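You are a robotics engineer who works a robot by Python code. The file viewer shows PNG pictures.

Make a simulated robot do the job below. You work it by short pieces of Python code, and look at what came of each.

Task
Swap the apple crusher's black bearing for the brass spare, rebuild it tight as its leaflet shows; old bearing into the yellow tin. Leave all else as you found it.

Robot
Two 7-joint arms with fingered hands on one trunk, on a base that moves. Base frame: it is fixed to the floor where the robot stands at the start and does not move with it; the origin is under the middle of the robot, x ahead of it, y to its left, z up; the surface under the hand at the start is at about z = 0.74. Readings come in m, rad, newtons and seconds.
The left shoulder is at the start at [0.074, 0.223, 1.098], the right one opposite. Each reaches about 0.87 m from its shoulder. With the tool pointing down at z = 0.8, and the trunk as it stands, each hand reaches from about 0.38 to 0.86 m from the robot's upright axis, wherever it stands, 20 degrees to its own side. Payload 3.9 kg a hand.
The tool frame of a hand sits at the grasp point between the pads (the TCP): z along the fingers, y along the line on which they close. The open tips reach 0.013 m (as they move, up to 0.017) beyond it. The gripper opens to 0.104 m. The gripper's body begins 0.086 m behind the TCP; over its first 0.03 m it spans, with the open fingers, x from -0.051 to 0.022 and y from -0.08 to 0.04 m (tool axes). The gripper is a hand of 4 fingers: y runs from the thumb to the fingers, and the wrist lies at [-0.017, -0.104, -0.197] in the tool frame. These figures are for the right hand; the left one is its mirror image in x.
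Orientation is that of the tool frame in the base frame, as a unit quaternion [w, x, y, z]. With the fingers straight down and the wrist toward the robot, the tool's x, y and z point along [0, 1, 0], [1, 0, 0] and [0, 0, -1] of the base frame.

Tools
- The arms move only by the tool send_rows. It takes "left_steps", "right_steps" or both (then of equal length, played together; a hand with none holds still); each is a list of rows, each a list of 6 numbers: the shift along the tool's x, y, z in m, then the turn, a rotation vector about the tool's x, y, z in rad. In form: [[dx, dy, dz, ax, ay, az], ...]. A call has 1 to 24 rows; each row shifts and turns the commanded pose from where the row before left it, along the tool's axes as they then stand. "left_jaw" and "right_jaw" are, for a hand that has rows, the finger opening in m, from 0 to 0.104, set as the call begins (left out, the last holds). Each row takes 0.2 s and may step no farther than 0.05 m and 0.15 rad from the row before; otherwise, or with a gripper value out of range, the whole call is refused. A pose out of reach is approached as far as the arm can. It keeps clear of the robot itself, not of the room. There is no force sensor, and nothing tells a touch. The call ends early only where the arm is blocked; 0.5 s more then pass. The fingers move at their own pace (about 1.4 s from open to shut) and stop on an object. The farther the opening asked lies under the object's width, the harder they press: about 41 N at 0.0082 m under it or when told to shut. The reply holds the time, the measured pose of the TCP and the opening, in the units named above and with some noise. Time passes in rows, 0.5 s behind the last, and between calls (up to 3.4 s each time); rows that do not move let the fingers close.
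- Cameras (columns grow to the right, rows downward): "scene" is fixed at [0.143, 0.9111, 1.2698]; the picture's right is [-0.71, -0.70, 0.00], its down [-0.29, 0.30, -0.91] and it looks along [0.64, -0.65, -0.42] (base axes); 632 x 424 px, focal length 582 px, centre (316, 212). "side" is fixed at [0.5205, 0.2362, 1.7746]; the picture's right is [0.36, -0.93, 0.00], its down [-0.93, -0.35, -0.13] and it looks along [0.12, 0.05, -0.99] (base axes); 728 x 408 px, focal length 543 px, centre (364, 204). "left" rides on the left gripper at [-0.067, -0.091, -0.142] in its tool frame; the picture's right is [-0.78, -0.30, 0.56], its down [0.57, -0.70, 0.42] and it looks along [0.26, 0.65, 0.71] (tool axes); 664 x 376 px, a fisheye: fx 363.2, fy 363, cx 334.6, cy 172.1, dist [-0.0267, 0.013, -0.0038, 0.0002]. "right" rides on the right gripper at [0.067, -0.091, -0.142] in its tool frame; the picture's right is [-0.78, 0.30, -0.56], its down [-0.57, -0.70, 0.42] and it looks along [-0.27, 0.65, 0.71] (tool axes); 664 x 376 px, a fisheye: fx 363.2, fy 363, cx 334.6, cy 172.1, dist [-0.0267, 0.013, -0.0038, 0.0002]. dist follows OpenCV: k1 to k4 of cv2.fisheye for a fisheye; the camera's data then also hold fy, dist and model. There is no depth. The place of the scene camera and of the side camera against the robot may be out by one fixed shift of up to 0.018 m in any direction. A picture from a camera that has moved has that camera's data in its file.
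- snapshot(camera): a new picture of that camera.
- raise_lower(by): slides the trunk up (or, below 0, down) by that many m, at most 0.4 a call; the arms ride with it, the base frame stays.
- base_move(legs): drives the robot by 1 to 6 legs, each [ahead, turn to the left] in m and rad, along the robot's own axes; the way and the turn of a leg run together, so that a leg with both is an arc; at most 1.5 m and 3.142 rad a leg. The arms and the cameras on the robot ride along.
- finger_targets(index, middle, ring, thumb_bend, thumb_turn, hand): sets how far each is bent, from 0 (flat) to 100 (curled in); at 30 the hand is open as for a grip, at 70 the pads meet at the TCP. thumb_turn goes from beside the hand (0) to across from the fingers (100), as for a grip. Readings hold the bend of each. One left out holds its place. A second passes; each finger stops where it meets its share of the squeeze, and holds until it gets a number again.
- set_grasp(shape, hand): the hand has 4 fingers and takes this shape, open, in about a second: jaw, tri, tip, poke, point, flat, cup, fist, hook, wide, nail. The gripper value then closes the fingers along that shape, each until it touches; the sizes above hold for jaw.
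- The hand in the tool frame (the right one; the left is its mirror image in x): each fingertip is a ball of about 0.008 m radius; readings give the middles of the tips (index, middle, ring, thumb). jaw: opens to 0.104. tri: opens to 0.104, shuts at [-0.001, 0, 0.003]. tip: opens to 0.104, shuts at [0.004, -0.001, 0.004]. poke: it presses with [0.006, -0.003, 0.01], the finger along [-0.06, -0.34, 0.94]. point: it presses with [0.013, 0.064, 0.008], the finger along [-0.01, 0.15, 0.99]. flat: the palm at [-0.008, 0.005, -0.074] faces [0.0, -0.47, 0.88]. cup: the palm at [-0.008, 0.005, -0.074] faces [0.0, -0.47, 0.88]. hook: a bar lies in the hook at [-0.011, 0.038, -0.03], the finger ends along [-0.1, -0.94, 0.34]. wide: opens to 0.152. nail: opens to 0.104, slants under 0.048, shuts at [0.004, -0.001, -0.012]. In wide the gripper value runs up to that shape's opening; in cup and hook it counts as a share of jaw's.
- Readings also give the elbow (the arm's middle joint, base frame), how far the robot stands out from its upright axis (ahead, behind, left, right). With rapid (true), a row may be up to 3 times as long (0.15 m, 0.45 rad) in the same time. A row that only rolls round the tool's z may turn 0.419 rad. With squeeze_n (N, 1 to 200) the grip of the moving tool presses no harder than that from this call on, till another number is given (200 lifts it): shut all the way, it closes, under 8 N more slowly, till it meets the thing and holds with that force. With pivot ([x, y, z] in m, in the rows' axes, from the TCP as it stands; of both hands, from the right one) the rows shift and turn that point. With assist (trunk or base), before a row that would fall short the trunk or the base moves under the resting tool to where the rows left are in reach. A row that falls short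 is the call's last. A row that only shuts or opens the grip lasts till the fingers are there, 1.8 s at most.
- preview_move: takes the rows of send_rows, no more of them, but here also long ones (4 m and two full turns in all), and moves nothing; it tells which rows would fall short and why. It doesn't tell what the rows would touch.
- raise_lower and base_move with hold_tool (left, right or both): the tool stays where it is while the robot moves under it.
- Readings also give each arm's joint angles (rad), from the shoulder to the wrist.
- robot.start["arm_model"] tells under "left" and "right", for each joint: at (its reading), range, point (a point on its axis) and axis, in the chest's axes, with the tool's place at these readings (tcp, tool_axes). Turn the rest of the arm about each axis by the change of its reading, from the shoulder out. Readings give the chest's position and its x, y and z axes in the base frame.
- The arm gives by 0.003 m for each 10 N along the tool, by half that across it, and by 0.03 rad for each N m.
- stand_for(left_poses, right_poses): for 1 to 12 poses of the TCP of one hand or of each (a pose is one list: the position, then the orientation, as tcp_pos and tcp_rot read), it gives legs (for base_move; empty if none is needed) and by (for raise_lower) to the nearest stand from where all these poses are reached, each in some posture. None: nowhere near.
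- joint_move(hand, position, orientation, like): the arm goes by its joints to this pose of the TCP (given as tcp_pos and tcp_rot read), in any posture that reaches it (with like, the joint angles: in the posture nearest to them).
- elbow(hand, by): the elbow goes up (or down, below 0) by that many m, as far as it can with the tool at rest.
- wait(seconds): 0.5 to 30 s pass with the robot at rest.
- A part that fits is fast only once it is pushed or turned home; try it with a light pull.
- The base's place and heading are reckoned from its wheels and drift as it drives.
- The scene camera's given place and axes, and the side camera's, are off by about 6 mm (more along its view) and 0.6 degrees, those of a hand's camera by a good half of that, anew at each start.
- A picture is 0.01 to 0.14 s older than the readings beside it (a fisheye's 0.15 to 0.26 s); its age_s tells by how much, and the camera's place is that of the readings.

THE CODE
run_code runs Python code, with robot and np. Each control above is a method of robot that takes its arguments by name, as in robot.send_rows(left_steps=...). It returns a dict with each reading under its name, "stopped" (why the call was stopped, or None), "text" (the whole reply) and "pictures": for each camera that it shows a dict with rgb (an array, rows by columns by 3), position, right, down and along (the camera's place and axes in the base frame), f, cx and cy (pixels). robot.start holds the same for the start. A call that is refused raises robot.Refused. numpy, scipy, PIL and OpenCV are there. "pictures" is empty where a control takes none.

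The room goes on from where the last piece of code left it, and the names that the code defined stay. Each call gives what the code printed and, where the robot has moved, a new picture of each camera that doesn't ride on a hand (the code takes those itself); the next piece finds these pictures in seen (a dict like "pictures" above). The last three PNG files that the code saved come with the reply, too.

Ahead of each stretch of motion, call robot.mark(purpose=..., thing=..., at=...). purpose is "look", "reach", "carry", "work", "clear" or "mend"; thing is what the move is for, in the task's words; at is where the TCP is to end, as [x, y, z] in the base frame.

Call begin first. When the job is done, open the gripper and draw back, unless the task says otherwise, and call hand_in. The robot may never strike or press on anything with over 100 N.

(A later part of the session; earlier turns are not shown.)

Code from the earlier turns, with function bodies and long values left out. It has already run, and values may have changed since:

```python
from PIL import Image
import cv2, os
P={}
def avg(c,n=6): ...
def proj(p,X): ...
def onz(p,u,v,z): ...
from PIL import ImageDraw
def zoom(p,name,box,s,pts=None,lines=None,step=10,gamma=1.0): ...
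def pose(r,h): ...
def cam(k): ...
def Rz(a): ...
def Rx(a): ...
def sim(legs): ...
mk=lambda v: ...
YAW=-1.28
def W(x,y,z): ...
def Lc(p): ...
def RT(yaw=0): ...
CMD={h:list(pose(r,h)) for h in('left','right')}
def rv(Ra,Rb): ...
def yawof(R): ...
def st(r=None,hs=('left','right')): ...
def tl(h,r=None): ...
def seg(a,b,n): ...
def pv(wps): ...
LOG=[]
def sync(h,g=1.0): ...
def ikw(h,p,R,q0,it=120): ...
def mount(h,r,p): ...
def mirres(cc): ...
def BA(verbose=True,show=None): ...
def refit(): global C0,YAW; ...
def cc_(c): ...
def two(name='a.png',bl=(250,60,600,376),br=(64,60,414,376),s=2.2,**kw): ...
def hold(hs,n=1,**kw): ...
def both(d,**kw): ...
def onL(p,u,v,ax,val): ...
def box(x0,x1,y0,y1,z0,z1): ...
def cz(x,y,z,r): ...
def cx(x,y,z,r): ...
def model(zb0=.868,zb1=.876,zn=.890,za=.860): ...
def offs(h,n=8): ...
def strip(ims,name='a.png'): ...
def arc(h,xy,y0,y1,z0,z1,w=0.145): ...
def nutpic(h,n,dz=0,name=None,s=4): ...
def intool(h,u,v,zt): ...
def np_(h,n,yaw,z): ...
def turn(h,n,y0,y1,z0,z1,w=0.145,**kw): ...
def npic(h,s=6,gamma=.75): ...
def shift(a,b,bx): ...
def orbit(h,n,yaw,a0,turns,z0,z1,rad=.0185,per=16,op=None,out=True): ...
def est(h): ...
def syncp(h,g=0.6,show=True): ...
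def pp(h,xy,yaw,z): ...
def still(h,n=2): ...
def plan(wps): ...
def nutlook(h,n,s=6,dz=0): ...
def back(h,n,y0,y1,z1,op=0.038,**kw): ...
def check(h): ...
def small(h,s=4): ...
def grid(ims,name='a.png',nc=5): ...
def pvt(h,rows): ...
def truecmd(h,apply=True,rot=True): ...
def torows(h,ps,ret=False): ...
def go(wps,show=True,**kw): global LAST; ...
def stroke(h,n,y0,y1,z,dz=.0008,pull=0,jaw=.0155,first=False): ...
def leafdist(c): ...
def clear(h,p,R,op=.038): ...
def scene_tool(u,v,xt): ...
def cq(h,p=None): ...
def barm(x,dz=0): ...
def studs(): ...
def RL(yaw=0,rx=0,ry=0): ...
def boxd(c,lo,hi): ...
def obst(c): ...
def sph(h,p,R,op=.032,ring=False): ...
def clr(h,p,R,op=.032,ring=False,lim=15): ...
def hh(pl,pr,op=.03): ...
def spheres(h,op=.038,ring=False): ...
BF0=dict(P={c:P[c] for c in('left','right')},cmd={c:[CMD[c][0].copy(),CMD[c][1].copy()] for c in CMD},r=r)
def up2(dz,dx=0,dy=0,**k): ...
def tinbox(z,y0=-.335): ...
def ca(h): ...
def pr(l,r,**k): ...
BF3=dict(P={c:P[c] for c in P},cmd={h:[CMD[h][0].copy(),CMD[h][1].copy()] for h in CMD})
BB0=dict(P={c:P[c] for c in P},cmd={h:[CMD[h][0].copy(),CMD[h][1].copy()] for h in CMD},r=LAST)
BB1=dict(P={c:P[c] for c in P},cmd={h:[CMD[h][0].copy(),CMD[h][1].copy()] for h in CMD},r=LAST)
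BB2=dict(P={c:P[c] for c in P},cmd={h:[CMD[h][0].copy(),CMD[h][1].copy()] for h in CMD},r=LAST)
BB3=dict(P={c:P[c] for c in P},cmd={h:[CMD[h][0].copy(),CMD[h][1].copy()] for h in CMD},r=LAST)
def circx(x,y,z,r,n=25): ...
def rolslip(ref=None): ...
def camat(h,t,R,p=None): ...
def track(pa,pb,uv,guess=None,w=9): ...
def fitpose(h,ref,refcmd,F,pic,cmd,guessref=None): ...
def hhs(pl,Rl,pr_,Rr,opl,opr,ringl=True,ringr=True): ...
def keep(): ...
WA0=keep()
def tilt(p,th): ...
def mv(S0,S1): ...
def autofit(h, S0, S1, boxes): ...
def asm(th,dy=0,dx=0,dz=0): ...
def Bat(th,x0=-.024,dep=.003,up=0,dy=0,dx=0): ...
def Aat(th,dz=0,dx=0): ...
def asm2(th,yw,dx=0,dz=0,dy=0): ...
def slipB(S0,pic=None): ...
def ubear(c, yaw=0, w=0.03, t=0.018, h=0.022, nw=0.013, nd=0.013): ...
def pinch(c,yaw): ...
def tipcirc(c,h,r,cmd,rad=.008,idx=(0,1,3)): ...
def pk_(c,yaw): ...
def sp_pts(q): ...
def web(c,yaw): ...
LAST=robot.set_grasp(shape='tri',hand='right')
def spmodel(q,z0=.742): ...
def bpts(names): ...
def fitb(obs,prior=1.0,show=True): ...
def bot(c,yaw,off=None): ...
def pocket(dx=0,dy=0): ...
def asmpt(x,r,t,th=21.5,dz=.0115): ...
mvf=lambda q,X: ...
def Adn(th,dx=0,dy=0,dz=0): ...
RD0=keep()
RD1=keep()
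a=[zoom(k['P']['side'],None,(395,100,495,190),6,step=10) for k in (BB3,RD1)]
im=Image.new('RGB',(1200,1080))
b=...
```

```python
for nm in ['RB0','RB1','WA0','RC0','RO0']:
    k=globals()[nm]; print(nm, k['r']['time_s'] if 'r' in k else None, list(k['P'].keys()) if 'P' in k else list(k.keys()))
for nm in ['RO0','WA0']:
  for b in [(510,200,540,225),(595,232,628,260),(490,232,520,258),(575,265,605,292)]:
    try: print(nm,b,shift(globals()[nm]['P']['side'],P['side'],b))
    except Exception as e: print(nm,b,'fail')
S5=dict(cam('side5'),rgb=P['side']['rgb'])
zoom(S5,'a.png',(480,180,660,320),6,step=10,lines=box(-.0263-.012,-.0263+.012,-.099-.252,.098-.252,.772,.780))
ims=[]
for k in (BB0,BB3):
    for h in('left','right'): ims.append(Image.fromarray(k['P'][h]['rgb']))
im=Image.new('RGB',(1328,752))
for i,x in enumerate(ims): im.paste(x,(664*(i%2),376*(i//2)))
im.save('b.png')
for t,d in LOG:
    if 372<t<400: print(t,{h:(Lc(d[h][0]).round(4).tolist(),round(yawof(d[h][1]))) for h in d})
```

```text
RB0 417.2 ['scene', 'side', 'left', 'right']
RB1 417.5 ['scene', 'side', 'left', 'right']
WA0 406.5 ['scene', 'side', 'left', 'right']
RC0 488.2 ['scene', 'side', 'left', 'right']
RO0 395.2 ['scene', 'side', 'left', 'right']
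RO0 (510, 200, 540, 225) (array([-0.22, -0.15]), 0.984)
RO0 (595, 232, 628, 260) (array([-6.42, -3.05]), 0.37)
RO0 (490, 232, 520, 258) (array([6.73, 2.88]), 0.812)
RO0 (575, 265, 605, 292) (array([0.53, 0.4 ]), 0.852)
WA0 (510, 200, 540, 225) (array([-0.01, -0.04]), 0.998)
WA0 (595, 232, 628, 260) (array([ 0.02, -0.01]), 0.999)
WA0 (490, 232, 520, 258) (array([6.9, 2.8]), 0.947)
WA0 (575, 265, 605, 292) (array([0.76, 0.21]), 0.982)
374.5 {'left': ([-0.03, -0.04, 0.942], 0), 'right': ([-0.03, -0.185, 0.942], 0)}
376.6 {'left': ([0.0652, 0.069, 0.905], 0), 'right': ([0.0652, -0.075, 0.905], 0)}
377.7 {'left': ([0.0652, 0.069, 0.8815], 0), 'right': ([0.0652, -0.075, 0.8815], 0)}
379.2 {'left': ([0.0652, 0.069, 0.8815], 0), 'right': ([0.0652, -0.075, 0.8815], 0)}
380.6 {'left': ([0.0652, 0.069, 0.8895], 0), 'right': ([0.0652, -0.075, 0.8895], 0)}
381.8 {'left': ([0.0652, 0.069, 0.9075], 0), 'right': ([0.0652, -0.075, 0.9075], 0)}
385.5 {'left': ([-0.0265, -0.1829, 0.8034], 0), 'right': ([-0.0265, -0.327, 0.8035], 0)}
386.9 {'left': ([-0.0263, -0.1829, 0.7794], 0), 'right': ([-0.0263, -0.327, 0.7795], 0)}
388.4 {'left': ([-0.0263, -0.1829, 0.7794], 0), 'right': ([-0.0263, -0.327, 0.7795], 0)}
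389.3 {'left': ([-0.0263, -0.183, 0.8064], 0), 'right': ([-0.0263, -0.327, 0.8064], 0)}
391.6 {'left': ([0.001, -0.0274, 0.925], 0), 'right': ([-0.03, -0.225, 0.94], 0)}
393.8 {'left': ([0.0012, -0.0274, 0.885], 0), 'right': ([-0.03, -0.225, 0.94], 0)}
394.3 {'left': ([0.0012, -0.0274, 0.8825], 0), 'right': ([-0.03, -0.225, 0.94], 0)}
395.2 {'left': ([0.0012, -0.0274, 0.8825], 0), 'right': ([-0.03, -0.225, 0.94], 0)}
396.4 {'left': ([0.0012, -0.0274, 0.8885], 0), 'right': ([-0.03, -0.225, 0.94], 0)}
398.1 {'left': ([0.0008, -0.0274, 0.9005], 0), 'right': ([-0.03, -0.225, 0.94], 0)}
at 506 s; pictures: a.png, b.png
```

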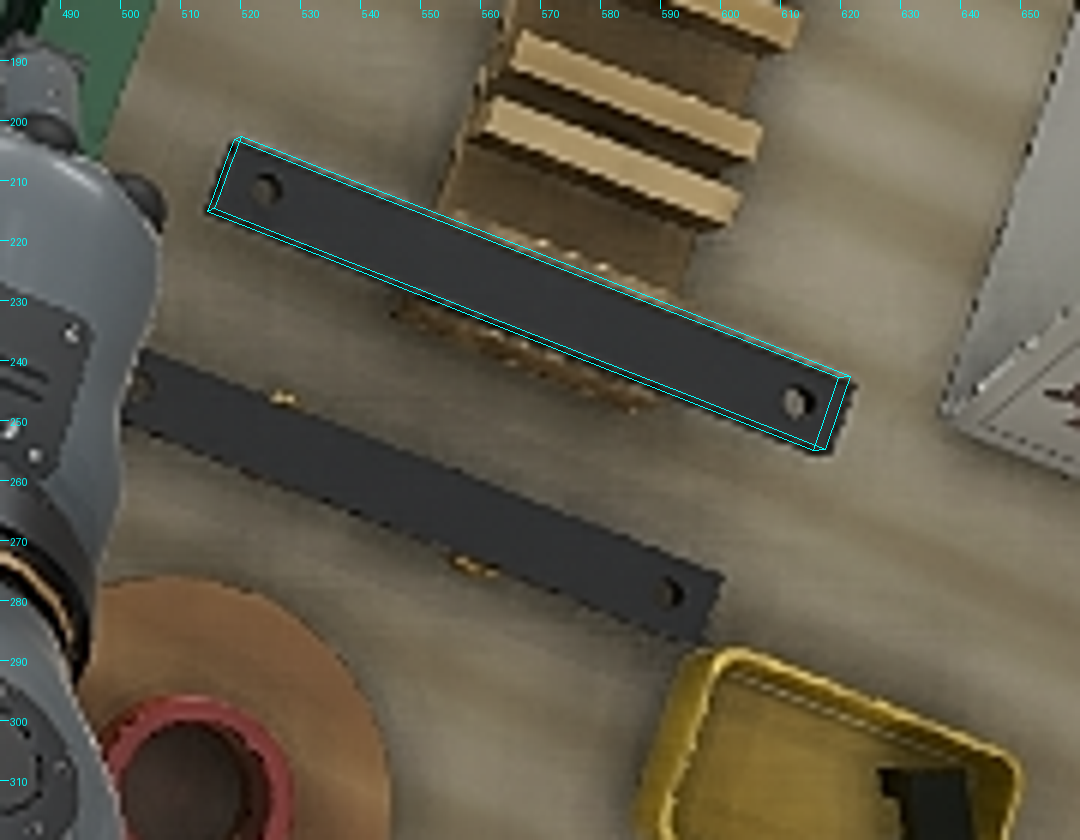

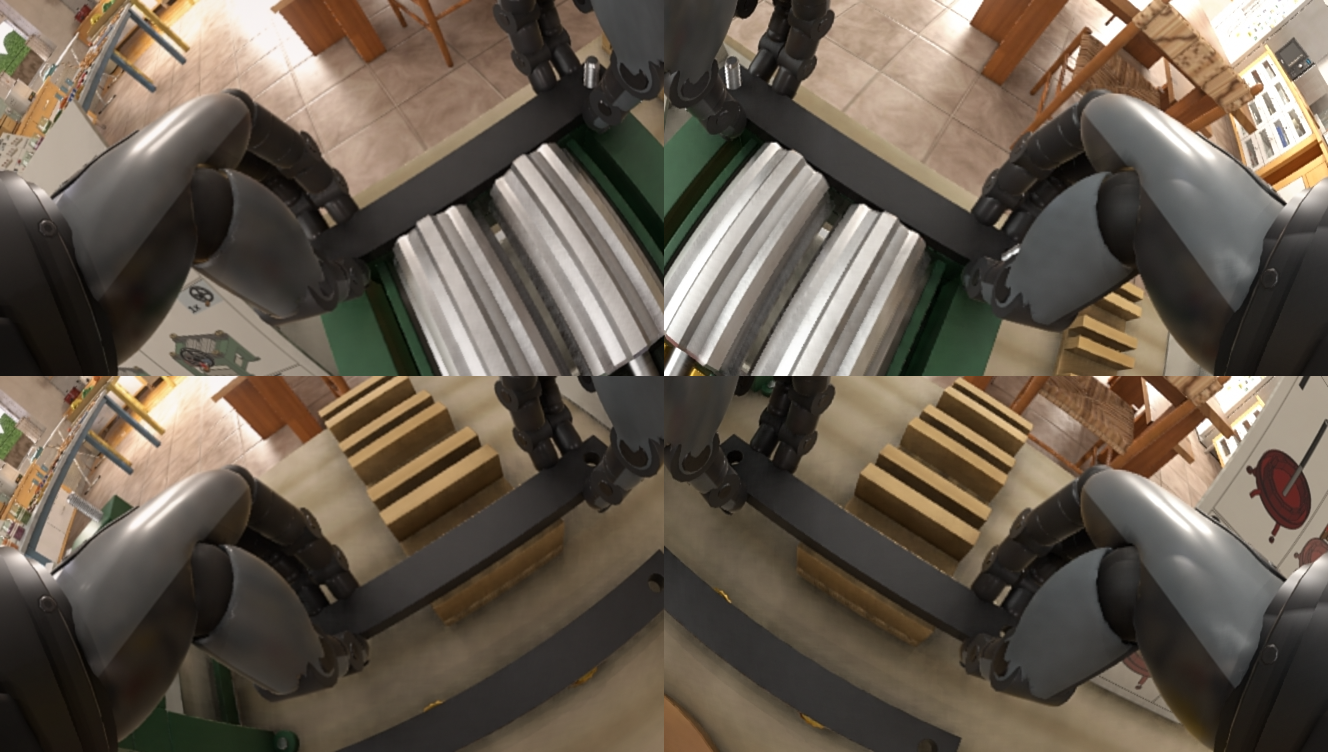

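```python
def pathclr(wps,opl=.03,opr=.03):
    o=plan(wps); out=[]
    n=len(list(o.values())[0])
    for i in range(n):
        l=o['left'][i] if 'left' in o else CMD['left']; r=o['right'][i] if 'right' in o else CMD['right']
        out.append(hhs(l[0],l[1],r[0],r[1],opl,opr)[0])
    return out
wp=[dict(left=(W(.02,.0,.995),RL(-60,0,4)),right=(W(-.085,-.17,.96),RL(0,3,-4)),v=.045),
    dict(left=(W(-.005,-.11,.965),RL(-18,-3,0)),right=(W(-.04,-.305,.92),RL(0,6)),v=.045),
    dict(left=(W(-.0263,-.175,.90),RL(0,-5)),right=(W(-.0263,-.327,.875),RL(0,6)),v=.04),
    dict(left=(W(-.0263,-.183,.84),RL(0,-5)),right=(W(-.0263,-.327,.835),RL(0,6)),v=.035),
    dict(left=(W(-.0263,-.183,.8064),RL(0,-5)),right=(W(-.0263,-.327,.8064),RL(0,6)),v=.02)]
print(pathclr(wp,.06,.034)); pv(wp)
print(hhs(*CMD['left'],*CMD['right'],.104,.034))
```

```text
[81, 89, 101, 115, 118, 116, 101, 88, 77, 66, 41, 16, -7, -15, -22, -22, -22]
17 every row is in reach
left fingertips at the last pose, as now bent (base frame): [[0.768, -0.004, 0.803], [0.768, 0.017, 0.802], [0.769, 0.039, 0.803], [0.693, 0.007, 0.804]]
right fingertips at the last pose, as now bent (base frame): [[0.753, -0.128, 0.804], [0.753, -0.148, 0.803], [0.72, -0.173, 0.858], [0.702, -0.136, 0.804]]
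(74, array([-0.009,  0.073, -0.004,  0.009]), array([ 0.009,  0.049, -0.029,  0.012]))
at 506 s; pictures: scene, side
```

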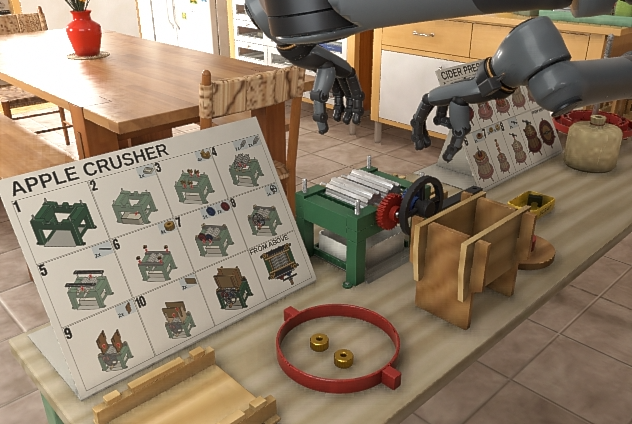

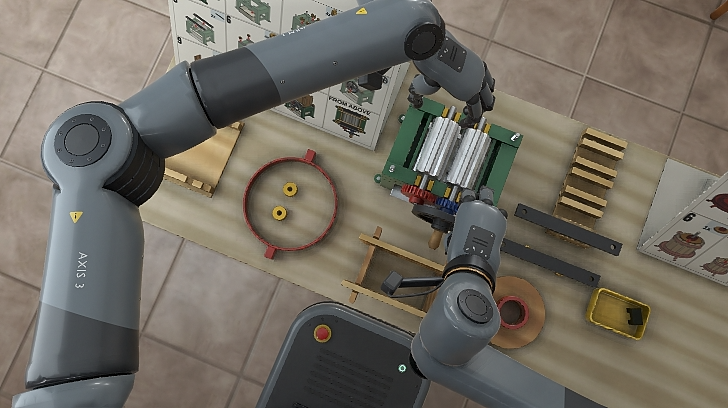

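```python
print(hhs(*BB3['cmd']['left'],*BB3['cmd']['right'],.017,.017)[0])
robot.mark(purpose='reach',thing='back black bar',at=W(-.0263,-.183,.7795).tolist())
LAST=robot.set_grasp(shape='tri',hand='left')
go(wp+[dict(left=(None,None),right=(None,None),n=1)],left_jaw=.034,right_jaw=.034,squeeze_n=200)
for c in ['left','right']: P[c]=avg(c,3)
bar=box(-.0263-.012,-.0263+.012,-.099-.252,.098-.252,.772,.780)
a=zoom(cq('left'),None,(250,40,664,376),2.2,step=20,lines=bar); b=zoom(cq('right'),None,(0,40,414,376),2.2,step=20,lines=bar)
im=Image.new('RGB',(a.width+b.width,a.height)); im.paste(a,(0,0)); im.paste(b,(a.width,0)); im.save('a.png')
print(tl('left'),tl('right'))
```

```text
-22
t=511.0 left L=[-0.026  -0.1832  0.807 ] yaw=0.1 err(mm,L)=[ 0.4 -0.2  0.6] rot(deg)=[-0.1  0.   0.1] op=0.0329 bend=[57.0, 57.0, 95.0, 58.0, 100.0] q=[ 1.01  0.04 -1.59  1.09  0.36 -1.06  1.76]
t=511.0 right L=[-0.0271 -0.3285  0.8054] yaw=-0.2 err(mm,L)=[-0.8 -1.5 -1. ] rot(deg)=[ 0.2 -0.1 -0.2] op=0.0339 bend=[57.0, 57.0, 95.0, 57.0, 100.0] q=[ 0.33  1.14 -0.96  1.69  0.45 -0.54  1.08]
[[-0.0011 -0.1933  0.8031]
 [-0.0013 -0.1725  0.8022]
 [-0.0329 -0.1486  0.8581]
 [-0.0519 -0.1831  0.8044]] [[-0.0022 -0.319   0.8028]
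 [-0.0013 -0.3385  0.8011]
 [-0.0347 -0.3644  0.8554]
 [-0.0526 -0.3284  0.8018]]
at 511 s; pictures: scene, side, a.png
```

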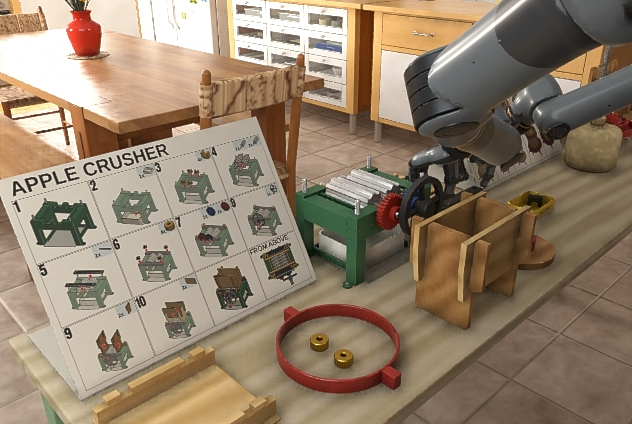

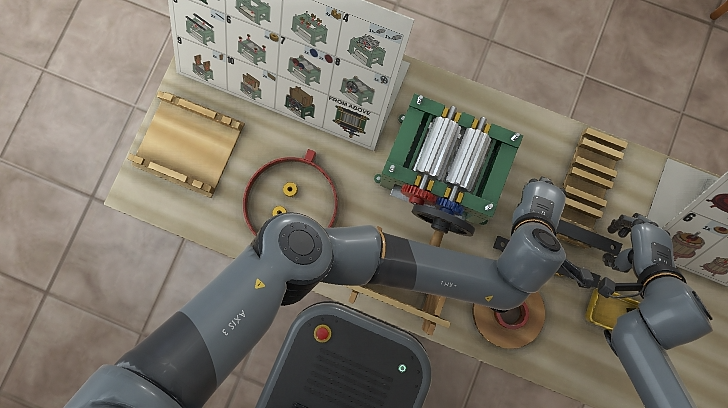

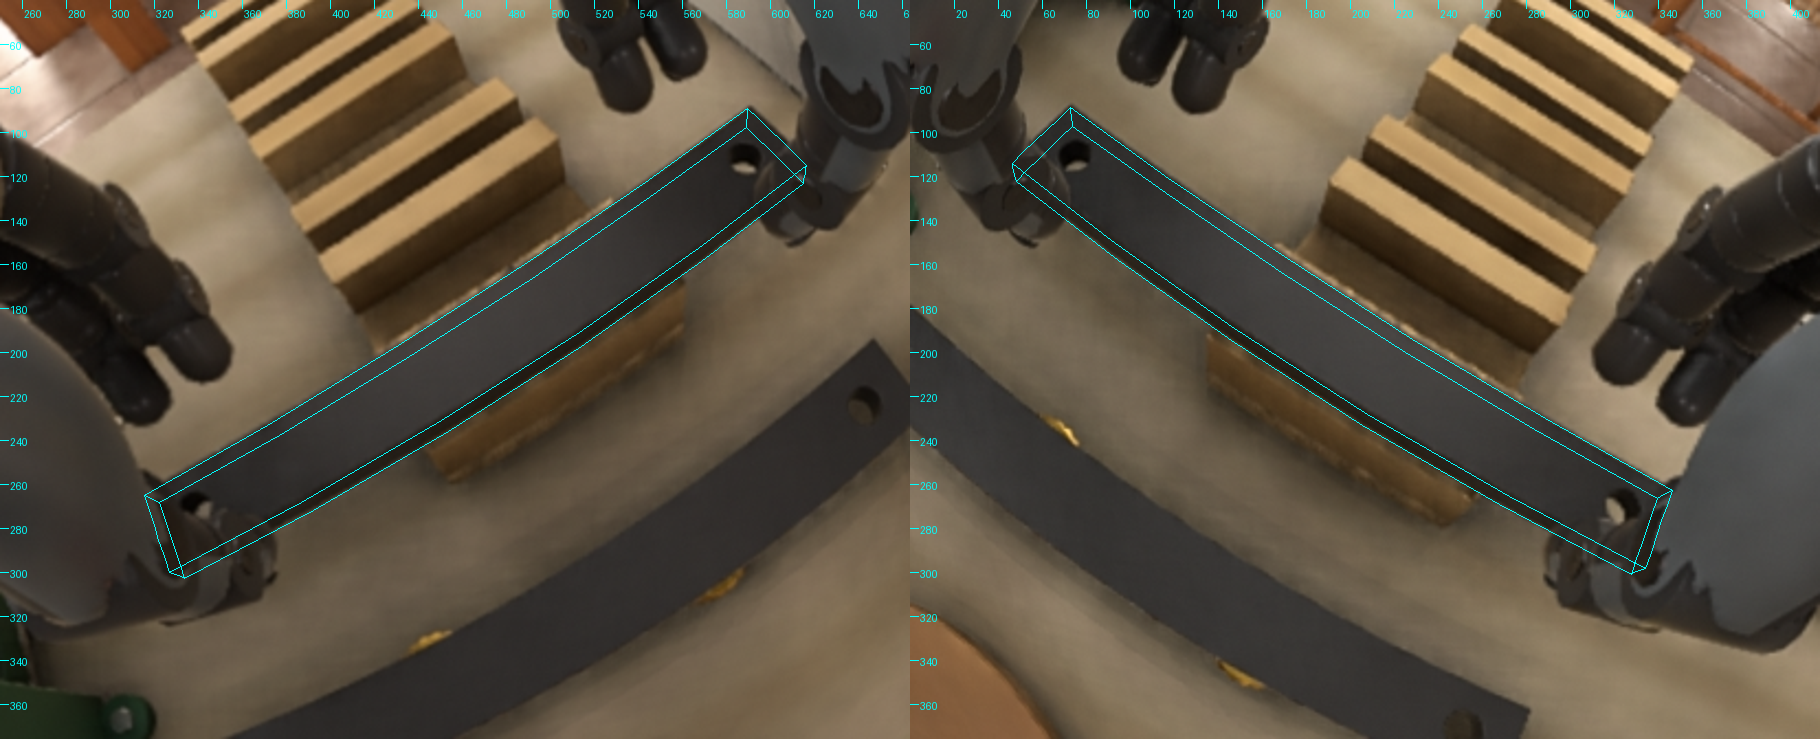

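```python
go([pr((-.0263,-.183,.780),(-.0263,-.327,.780),v=.012),dict(left=(None,None),right=(None,None),n=1)],show=False)
hold(['left','right'],left_jaw=.0125,right_jaw=.0125)
for c in ['left','right']: P[c]=avg(c,4)
BC0=keep()
def cmp2(A,B,name='a.png',s=4):
    bl=(540,40,640,140); br=(24,40,124,140); cl=(290,200,390,300); cr=(274,200,374,300)
    im=Image.new('RGB',(400*s,200*s))
    for j,K in enumerate((A,B)):
        for i,(h,b) in enumerate([('left',cl),('left',bl),('right',br),('right',cr)]):
            im.paste(zoom(K[h],None,b,s,step=10,gamma=.65),(100*s*i,100*s*j))
    im.save(name)
cmp2(BB3['P'],P)
print(tl('left'),tl('right'))
```

```text
t=514.4 left L=[-0.0258 -0.1833  0.7803] yaw=0.1 err(mm,L)=[ 0.6 -0.3  0.3] rot(deg)=[-0.1  0.   0.1] op=0.0176 bend=[64.0, 63.0, 100.0, 62.0, 100.0] q=[ 1.   -0.01 -1.64  0.97  0.36 -0.98  1.78]
t=514.4 right L=[-0.0262 -0.3264  0.7792] yaw=-0.2 err(mm,L)=[ 0.1  0.6 -0.8] rot(deg)=[ 0.2 -0.1 -0.2] op=0.0167 bend=[63.0, 62.0, 100.0, 63.0, 100.0] q=[ 0.32  1.07 -0.97  1.6   0.41 -0.5   1.07]
[[-0.0089 -0.1919  0.7778]
 [-0.0094 -0.173   0.7756]
 [-0.031  -0.1479  0.8417]
 [-0.0437 -0.1834  0.7775]] [[-0.01   -0.3183  0.7757]
 [-0.0087 -0.337   0.7738]
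 [-0.0315 -0.3636  0.8395]
 [-0.0437 -0.3252  0.7765]]
at 514 s; pictures: scene, side, a.png
```

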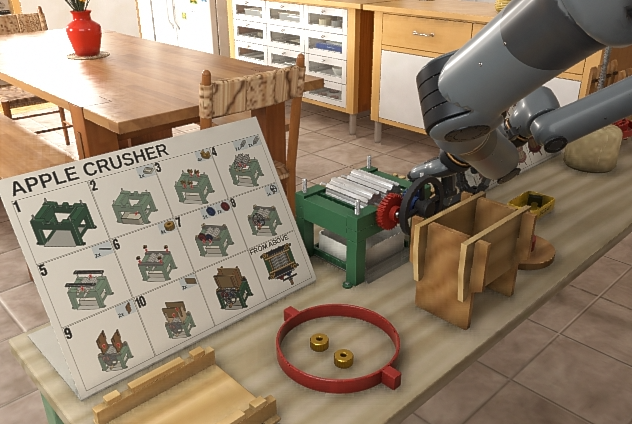

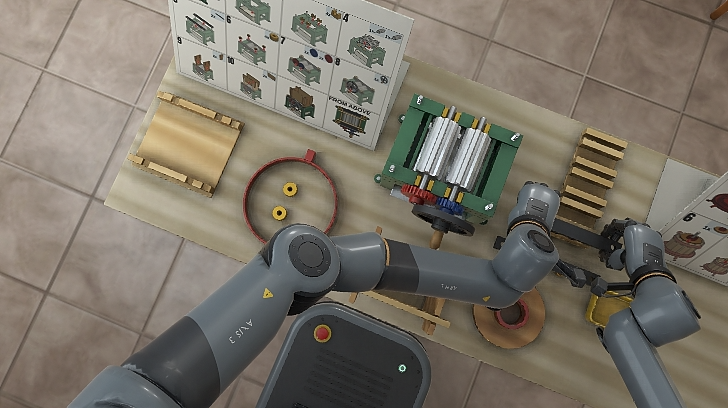

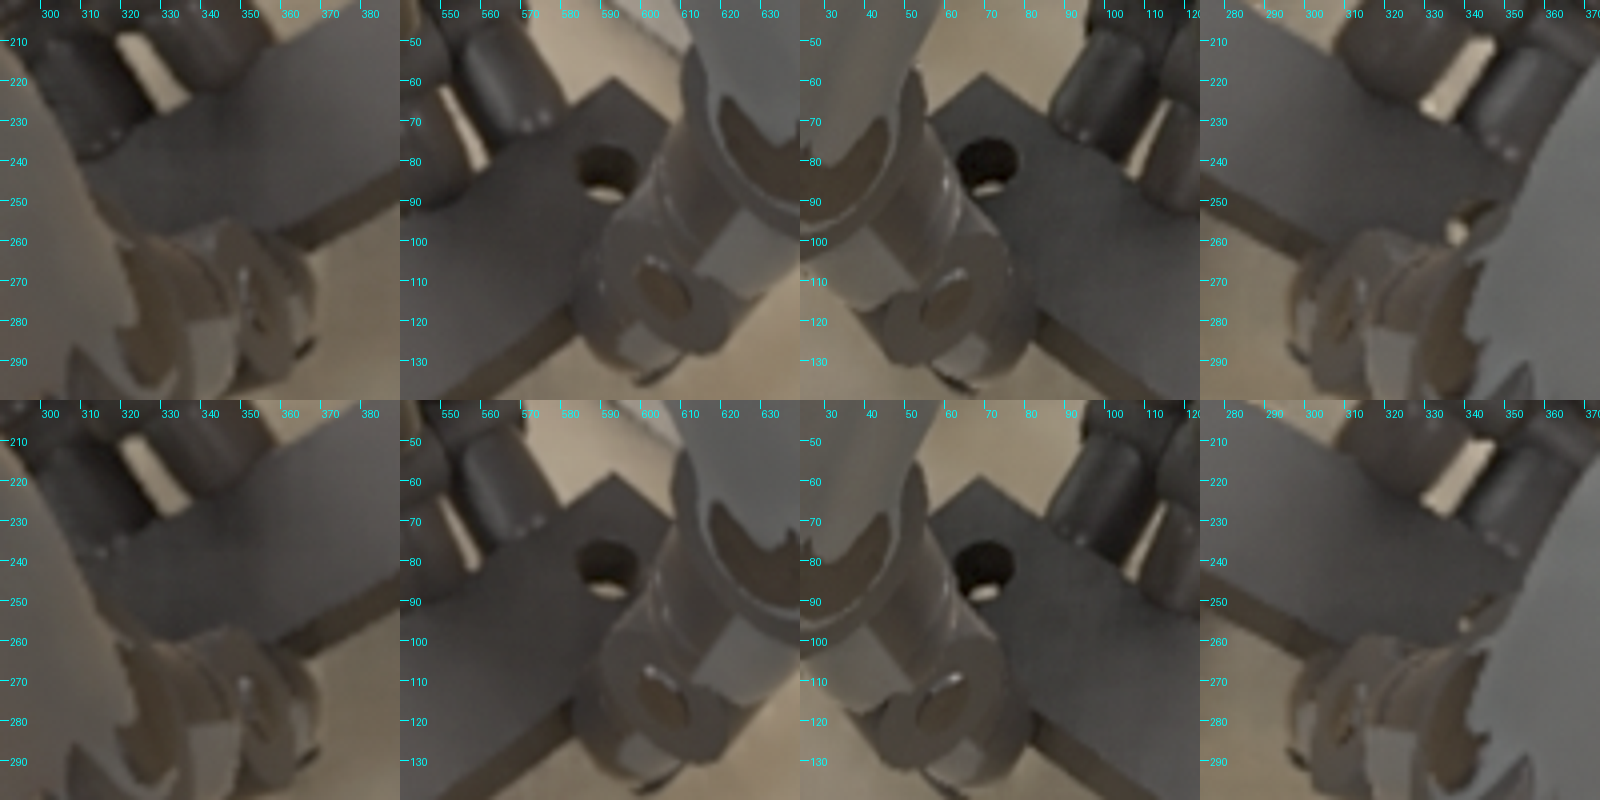

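```python
robot.mark(purpose='carry',thing='back black bar',at=W(.0652,.069,.8815).tolist())
B0={h:CMD[h][0].copy() for h in CMD}
wp=[up2(.02,v=.01),up2(.10,.008,.01,v=.03),up2(.142,.03,.05,v=.035),up2(.147,.08,.19,v=.035),up2(.14,.0915,.245,v=.028),up2(.1275,.0915,.252,v=.01),up2(.1275,.0915,.252,n=1)]
pv(wp)
go(wp)
for c in ['left','right']: P[c]=avg(c,4)
BC1=keep()
def cmp3(Ks,name='a.png',s=6):
    bl=(560,45,630,135); br=(34,45,104,135)
    im=Image.new('RGB',(70*s*len(Ks),180*s))
    for j,K in enumerate(Ks):
        for i,(h,b) in enumerate([('left',bl),('right',br)]):
            im.paste(zoom(K[h],None,b,s,step=10,gamma=.65),(70*s*j,90*s*i))
    im.save(name)
cmp3([BB0['P'],BB1['P'],BB2['P'],P])
two('b.png',(250,0,664,376),(0,0,414,376),2)
```

```text
18 every row is in reach
left fingertips at the last pose, as now bent (base frame): [[0.843, 0.249, 0.904], [0.843, 0.268, 0.902], [0.823, 0.293, 0.969], [0.809, 0.257, 0.904]]
right fingertips at the last pose, as now bent (base frame): [[0.842, 0.121, 0.905], [0.842, 0.102, 0.903], [0.819, 0.076, 0.969], [0.808, 0.113, 0.905]]
t=518.5 left L=[0.0655 0.0704 0.9065] yaw=0.1 err(mm,L)=[ 0.3  1.4 -1. ] rot(deg)=[-0.1  0.   0.1] op=0.0165 bend=[64.0, 63.0, 100.0, 62.0, 100.0] q=[ 1.    0.81 -1.38  1.64  0.55 -0.95  1.44]
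t=518.5 right L=[ 0.0654 -0.0745  0.9073] yaw=-0.2 err(mm,L)=[ 0.2  0.5 -0.3] rot(deg)=[ 0.1 -0.  -0.2] op=0.0159 bend=[63.0, 62.0, 100.0, 63.0, 100.0] q=[ 0.81  0.65 -1.1   1.58  0.46 -1.05  1.23]
at 518 s; pictures: scene, side, a.png, b.png
```

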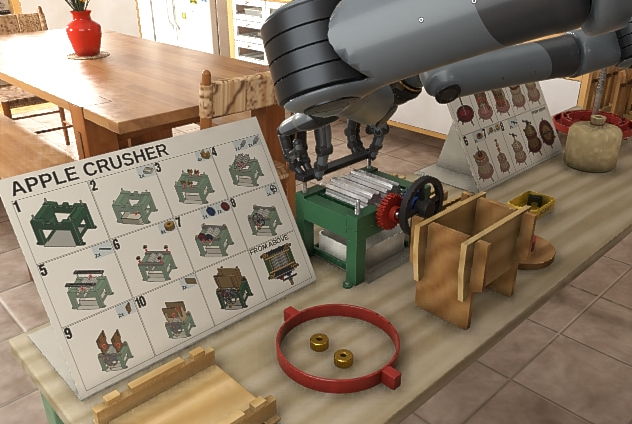

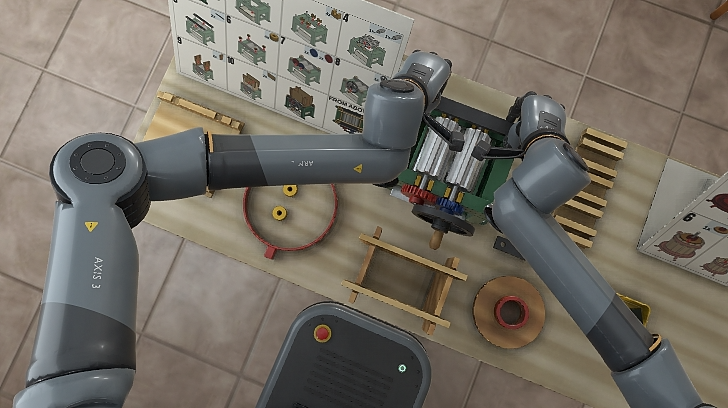

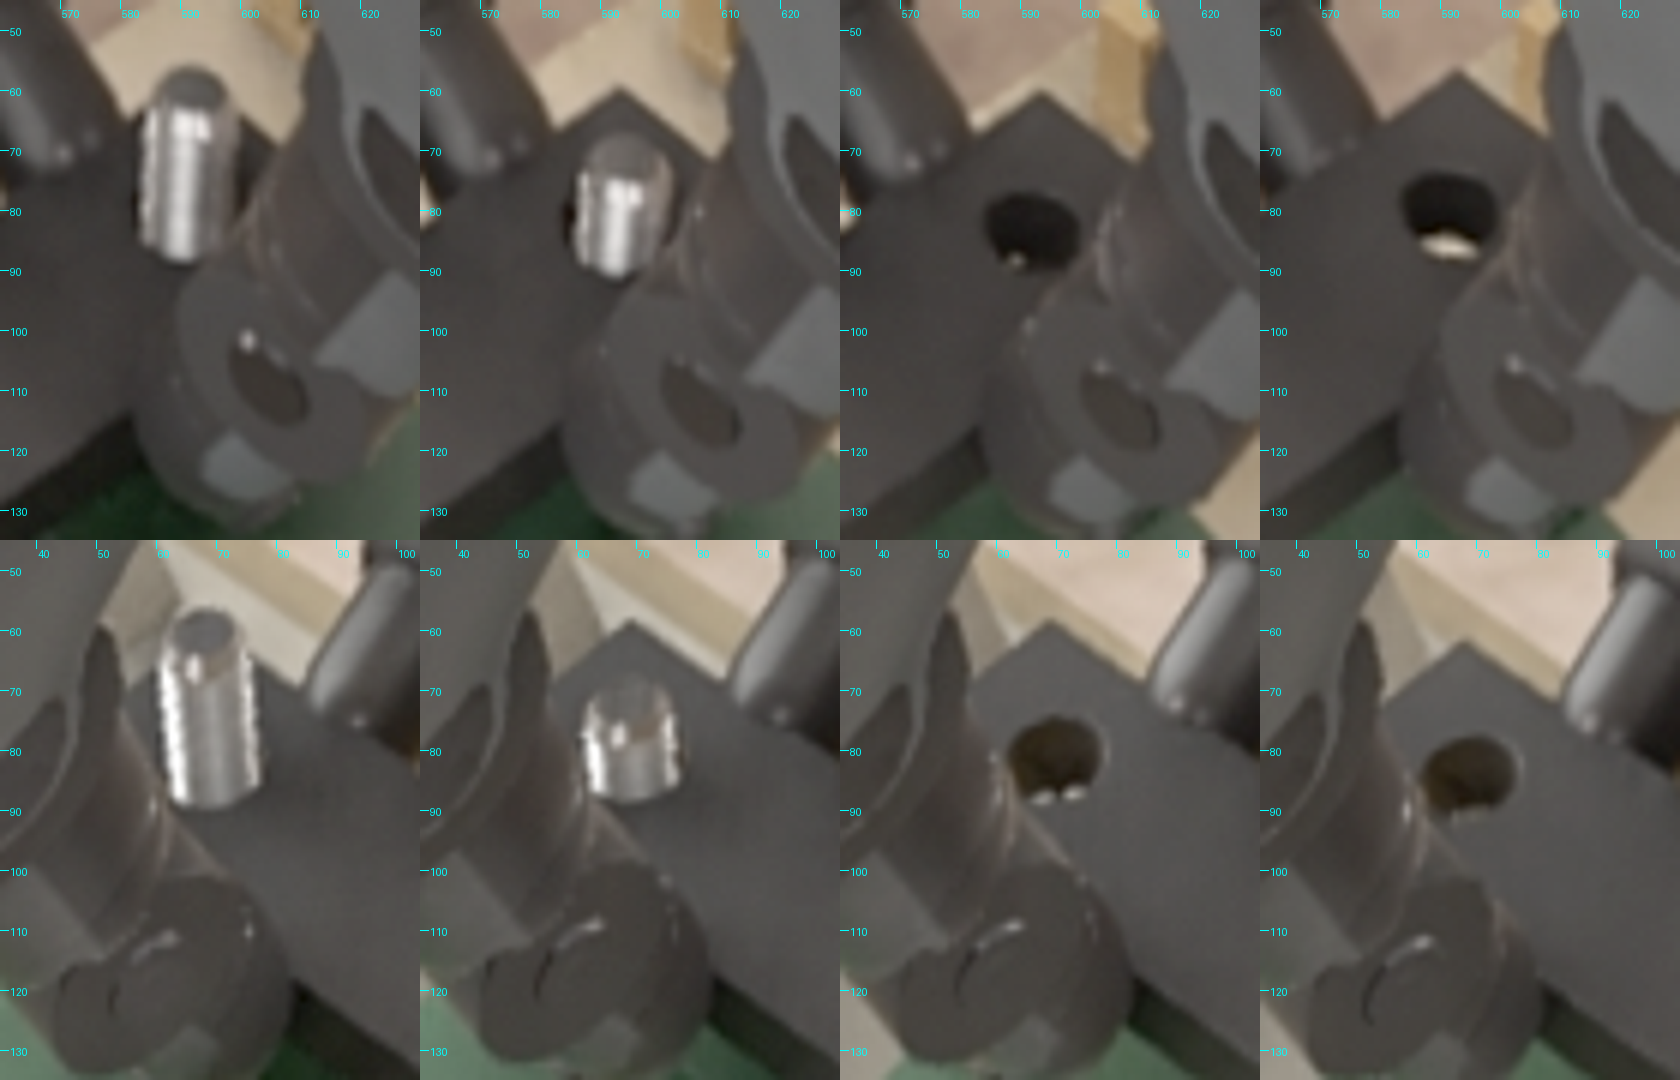

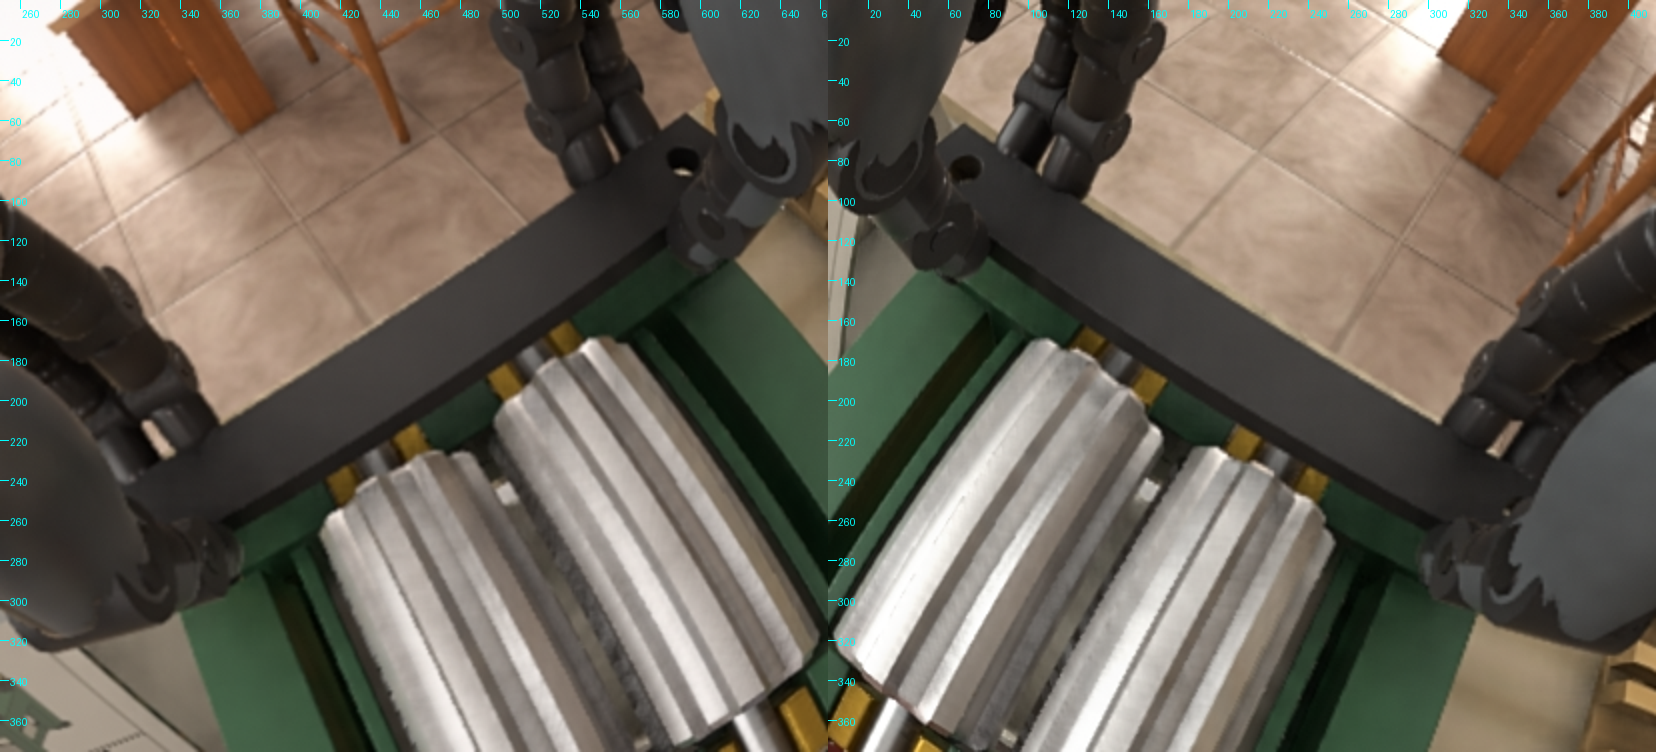

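```python
from scipy.optimize import least_squares
from scipy.spatial.transform import Rotation as Rot
from scipy.ndimage import map_coordinates
def gray(p,g=.6,s=.7): return cv2.GaussianBlur((255*(cv2.cvtColor(p['rgb'],cv2.COLOR_RGB2GRAY)/255.)**g).astype(np.float32),(0,0),s)
def movecam(c,d,piv):
    R=Rot.from_rotvec(d[3:]).as_matrix(); return dict(c,position=piv+R@(c['position']-piv)+d[:3],right=R@c['right'],down=R@c['down'],along=R@c['along'])
def camdelta(h,K,pic,polys,draw=None):
    c0=camat(h,*K['cmd'][h],K['P'][h]); A=gray(K['P'][h]).astype(np.uint8); B=gray(pic).astype(np.uint8)
    X=[];U=[];Wt=[]
    for poly,z in polys:
        m=np.zeros(A.shape,np.uint8); cv2.fillPoly(m,[np.array(poly,np.int32)],255)
        f=cv2.goodFeaturesToTrack(A,30,.05,6,mask=m)
        if f is None: continue
        g,s_,e=cv2.calcOpticalFlowPyrLK(A,B,f,None,winSize=(13,13),maxLevel=2); b,s2,_=cv2.calcOpticalFlowPyrLK(B,A,g,None,winSize=(13,13),maxLevel=2)
        ok=(s_[:,0]==1)&(np.linalg.norm(b-f,axis=2)[:,0]<.3); f=f[ok,0]; g=g[ok,0]
        if len(f): X+=list(onz(c0,f[:,0]+.5,f[:,1]+.5,z)); U+=list(g+.5)
    X=np.array(X);U=np.array(U); piv=K['cmd'][h][0]
    r=least_squares(lambda d:np.r_[(proj(movecam(c0,d,piv),X)-U).ravel(),d[:3]/.02,d[3:]/.05],np.zeros(6),loss='soft_l1',f_scale=.3,x_scale=1e-3)
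    print(h,len(X),'dpos',(r.x[:3]@Rz(YAW)*1000).round(2),'drot',np.degrees(r.x[3:]@Rz(YAW)).round(2),'rms',np.sqrt(np.mean(r.fun[:-6]**2)).round(2))
    return c0,dict(movecam(c0,r.x,piv),rgb=pic['rgb']),X,U
polyL=[([(330,5),(490,5),(490,100),(400,160),(330,130)],0.0),([(408,240),(420,232),(430,246),(416,256)],.873),([(440,222),(455,212),(462,226),(448,232)],.873),([(488,186),(500,180),(514,196),(502,202)],.873),([(520,166),(530,160),(538,172),(528,178)],.873),([(565,160),(620,135),(660,180),(660,260),(580,175)],.868),([(345,300),(400,272),(420,370),(375,372)],.868),([(620,345),(660,340),(660,372),(620,372)],.873)]
polyR=[([(668-u,v) for u,v in p],z) for p,z in polyL]
CD={}
for h,pl in (('left',polyL),('right',polyR)): CD[h]=camdelta(h,BB2,P[h],pl)
for c in ['side','scene']: P[c]=avg(c,4)
a=[zoom(K['scene'],None,(290,140,390,200),9,step=10) for K in (BB2['P'],P)]
im=Image.new('RGB',(1800,540)); im.paste(a[0],(0,0)); im.paste(a[1],(900,0)); im.save('a.png')
def meanpose(h,n=12):
    ps=[pose(robot.snapshot(camera='side'),h)[0] for i in range(n)]; return np.mean(ps,0)
try:
    for h in CMD: print(h,((meanpose(h)-CMD[h][0])@Rz(YAW)*1000).round(2))
except Exception as e: print(e)
```

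```text
left 51 dpos [-0.86  0.1   2.24] drot [ 0.29 -0.21 -0.32] rms 1.44
right 44 dpos [-0.37  0.03  2.03] drot [ 0.39  0.04 -0.08] rms 1.07
'left_tcp_pos'
at 518 s; pictures: a.png
```

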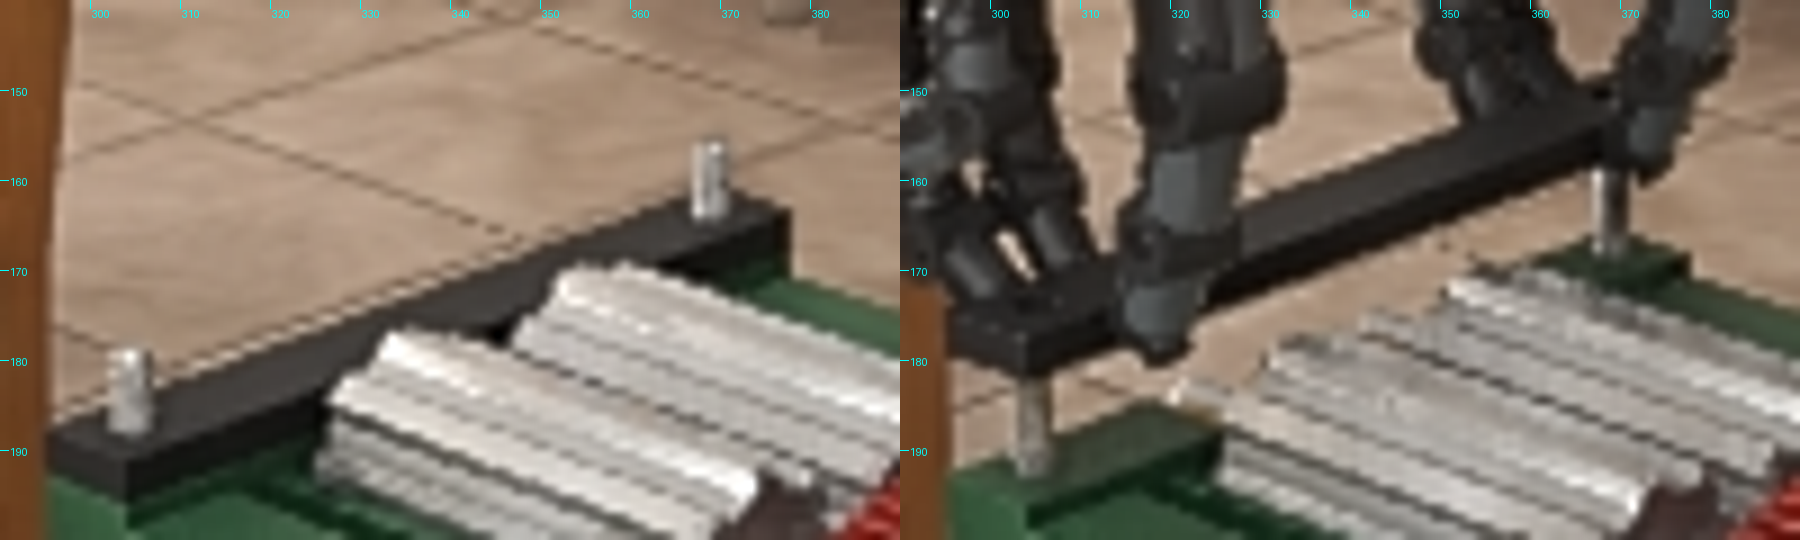

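```python
old={h:P[h] for h in CMD}
for c in ['left','right']: P[c]=avg(c,5); print(shift(old[c],P[c],(150,170,520,370)),P[c].get('age_s'))
ims=[]
for h,pl in (('left',polyL),('right',polyR)):
    CD[h]=camdelta(h,BB2,P[h],pl); c0,c1,X,U=CD[h]
    im=zoom(c1,None,(300,0,664,376) if h=='left' else (0,0,364,376),2.5,step=0,gamma=.7); d=ImageDraw.Draw(im); ox=300 if h=='left' else 0
    for x,u in zip(X,U):
        e=proj(c1,x)-u; a=(u-[ox,0])*2.5; d.ellipse([a[0]-2,a[1]-2,a[0]+2,a[1]+2],fill=(255,0,255)); d.line([tuple(a),tuple(a+e*15)],fill=(0,255,255))
    ims.append(im)
im=Image.new('RGB',(1820,940)); im.paste(ims[0],(0,0)); im.paste(ims[1],(910,0)); im.save('a.png')
ims=[]
for h in ('left','right'):
    a=gray(BB2['P'][h]); b=gray(P[h]); o=np.dstack([a,b,b]).astype(np.uint8)
    ims.append(zoom(dict(rgb=o),None,(300,0,664,376) if h=='left' else (0,0,364,376),2.5,step=0))
im=Image.new('RGB',(1820,940)); im.paste(ims[0],(0,0)); im.paste(ims[1],(910,0)); im.save('b.png')
```

```text
(array([ 0., -0.]), 1.0) 0.202
(array([-0.01, -0.  ]), 1.0) 0.207
left 53 dpos [-0.69  0.55  1.7 ] drot [-0.1  -0.12 -0.07] rms 1.11
right 26 dpos [-0.46 -0.21  1.39] drot [ 0.78  0.05 -0.08] rms 3.26
at 518 s; pictures: a.png, b.png
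```

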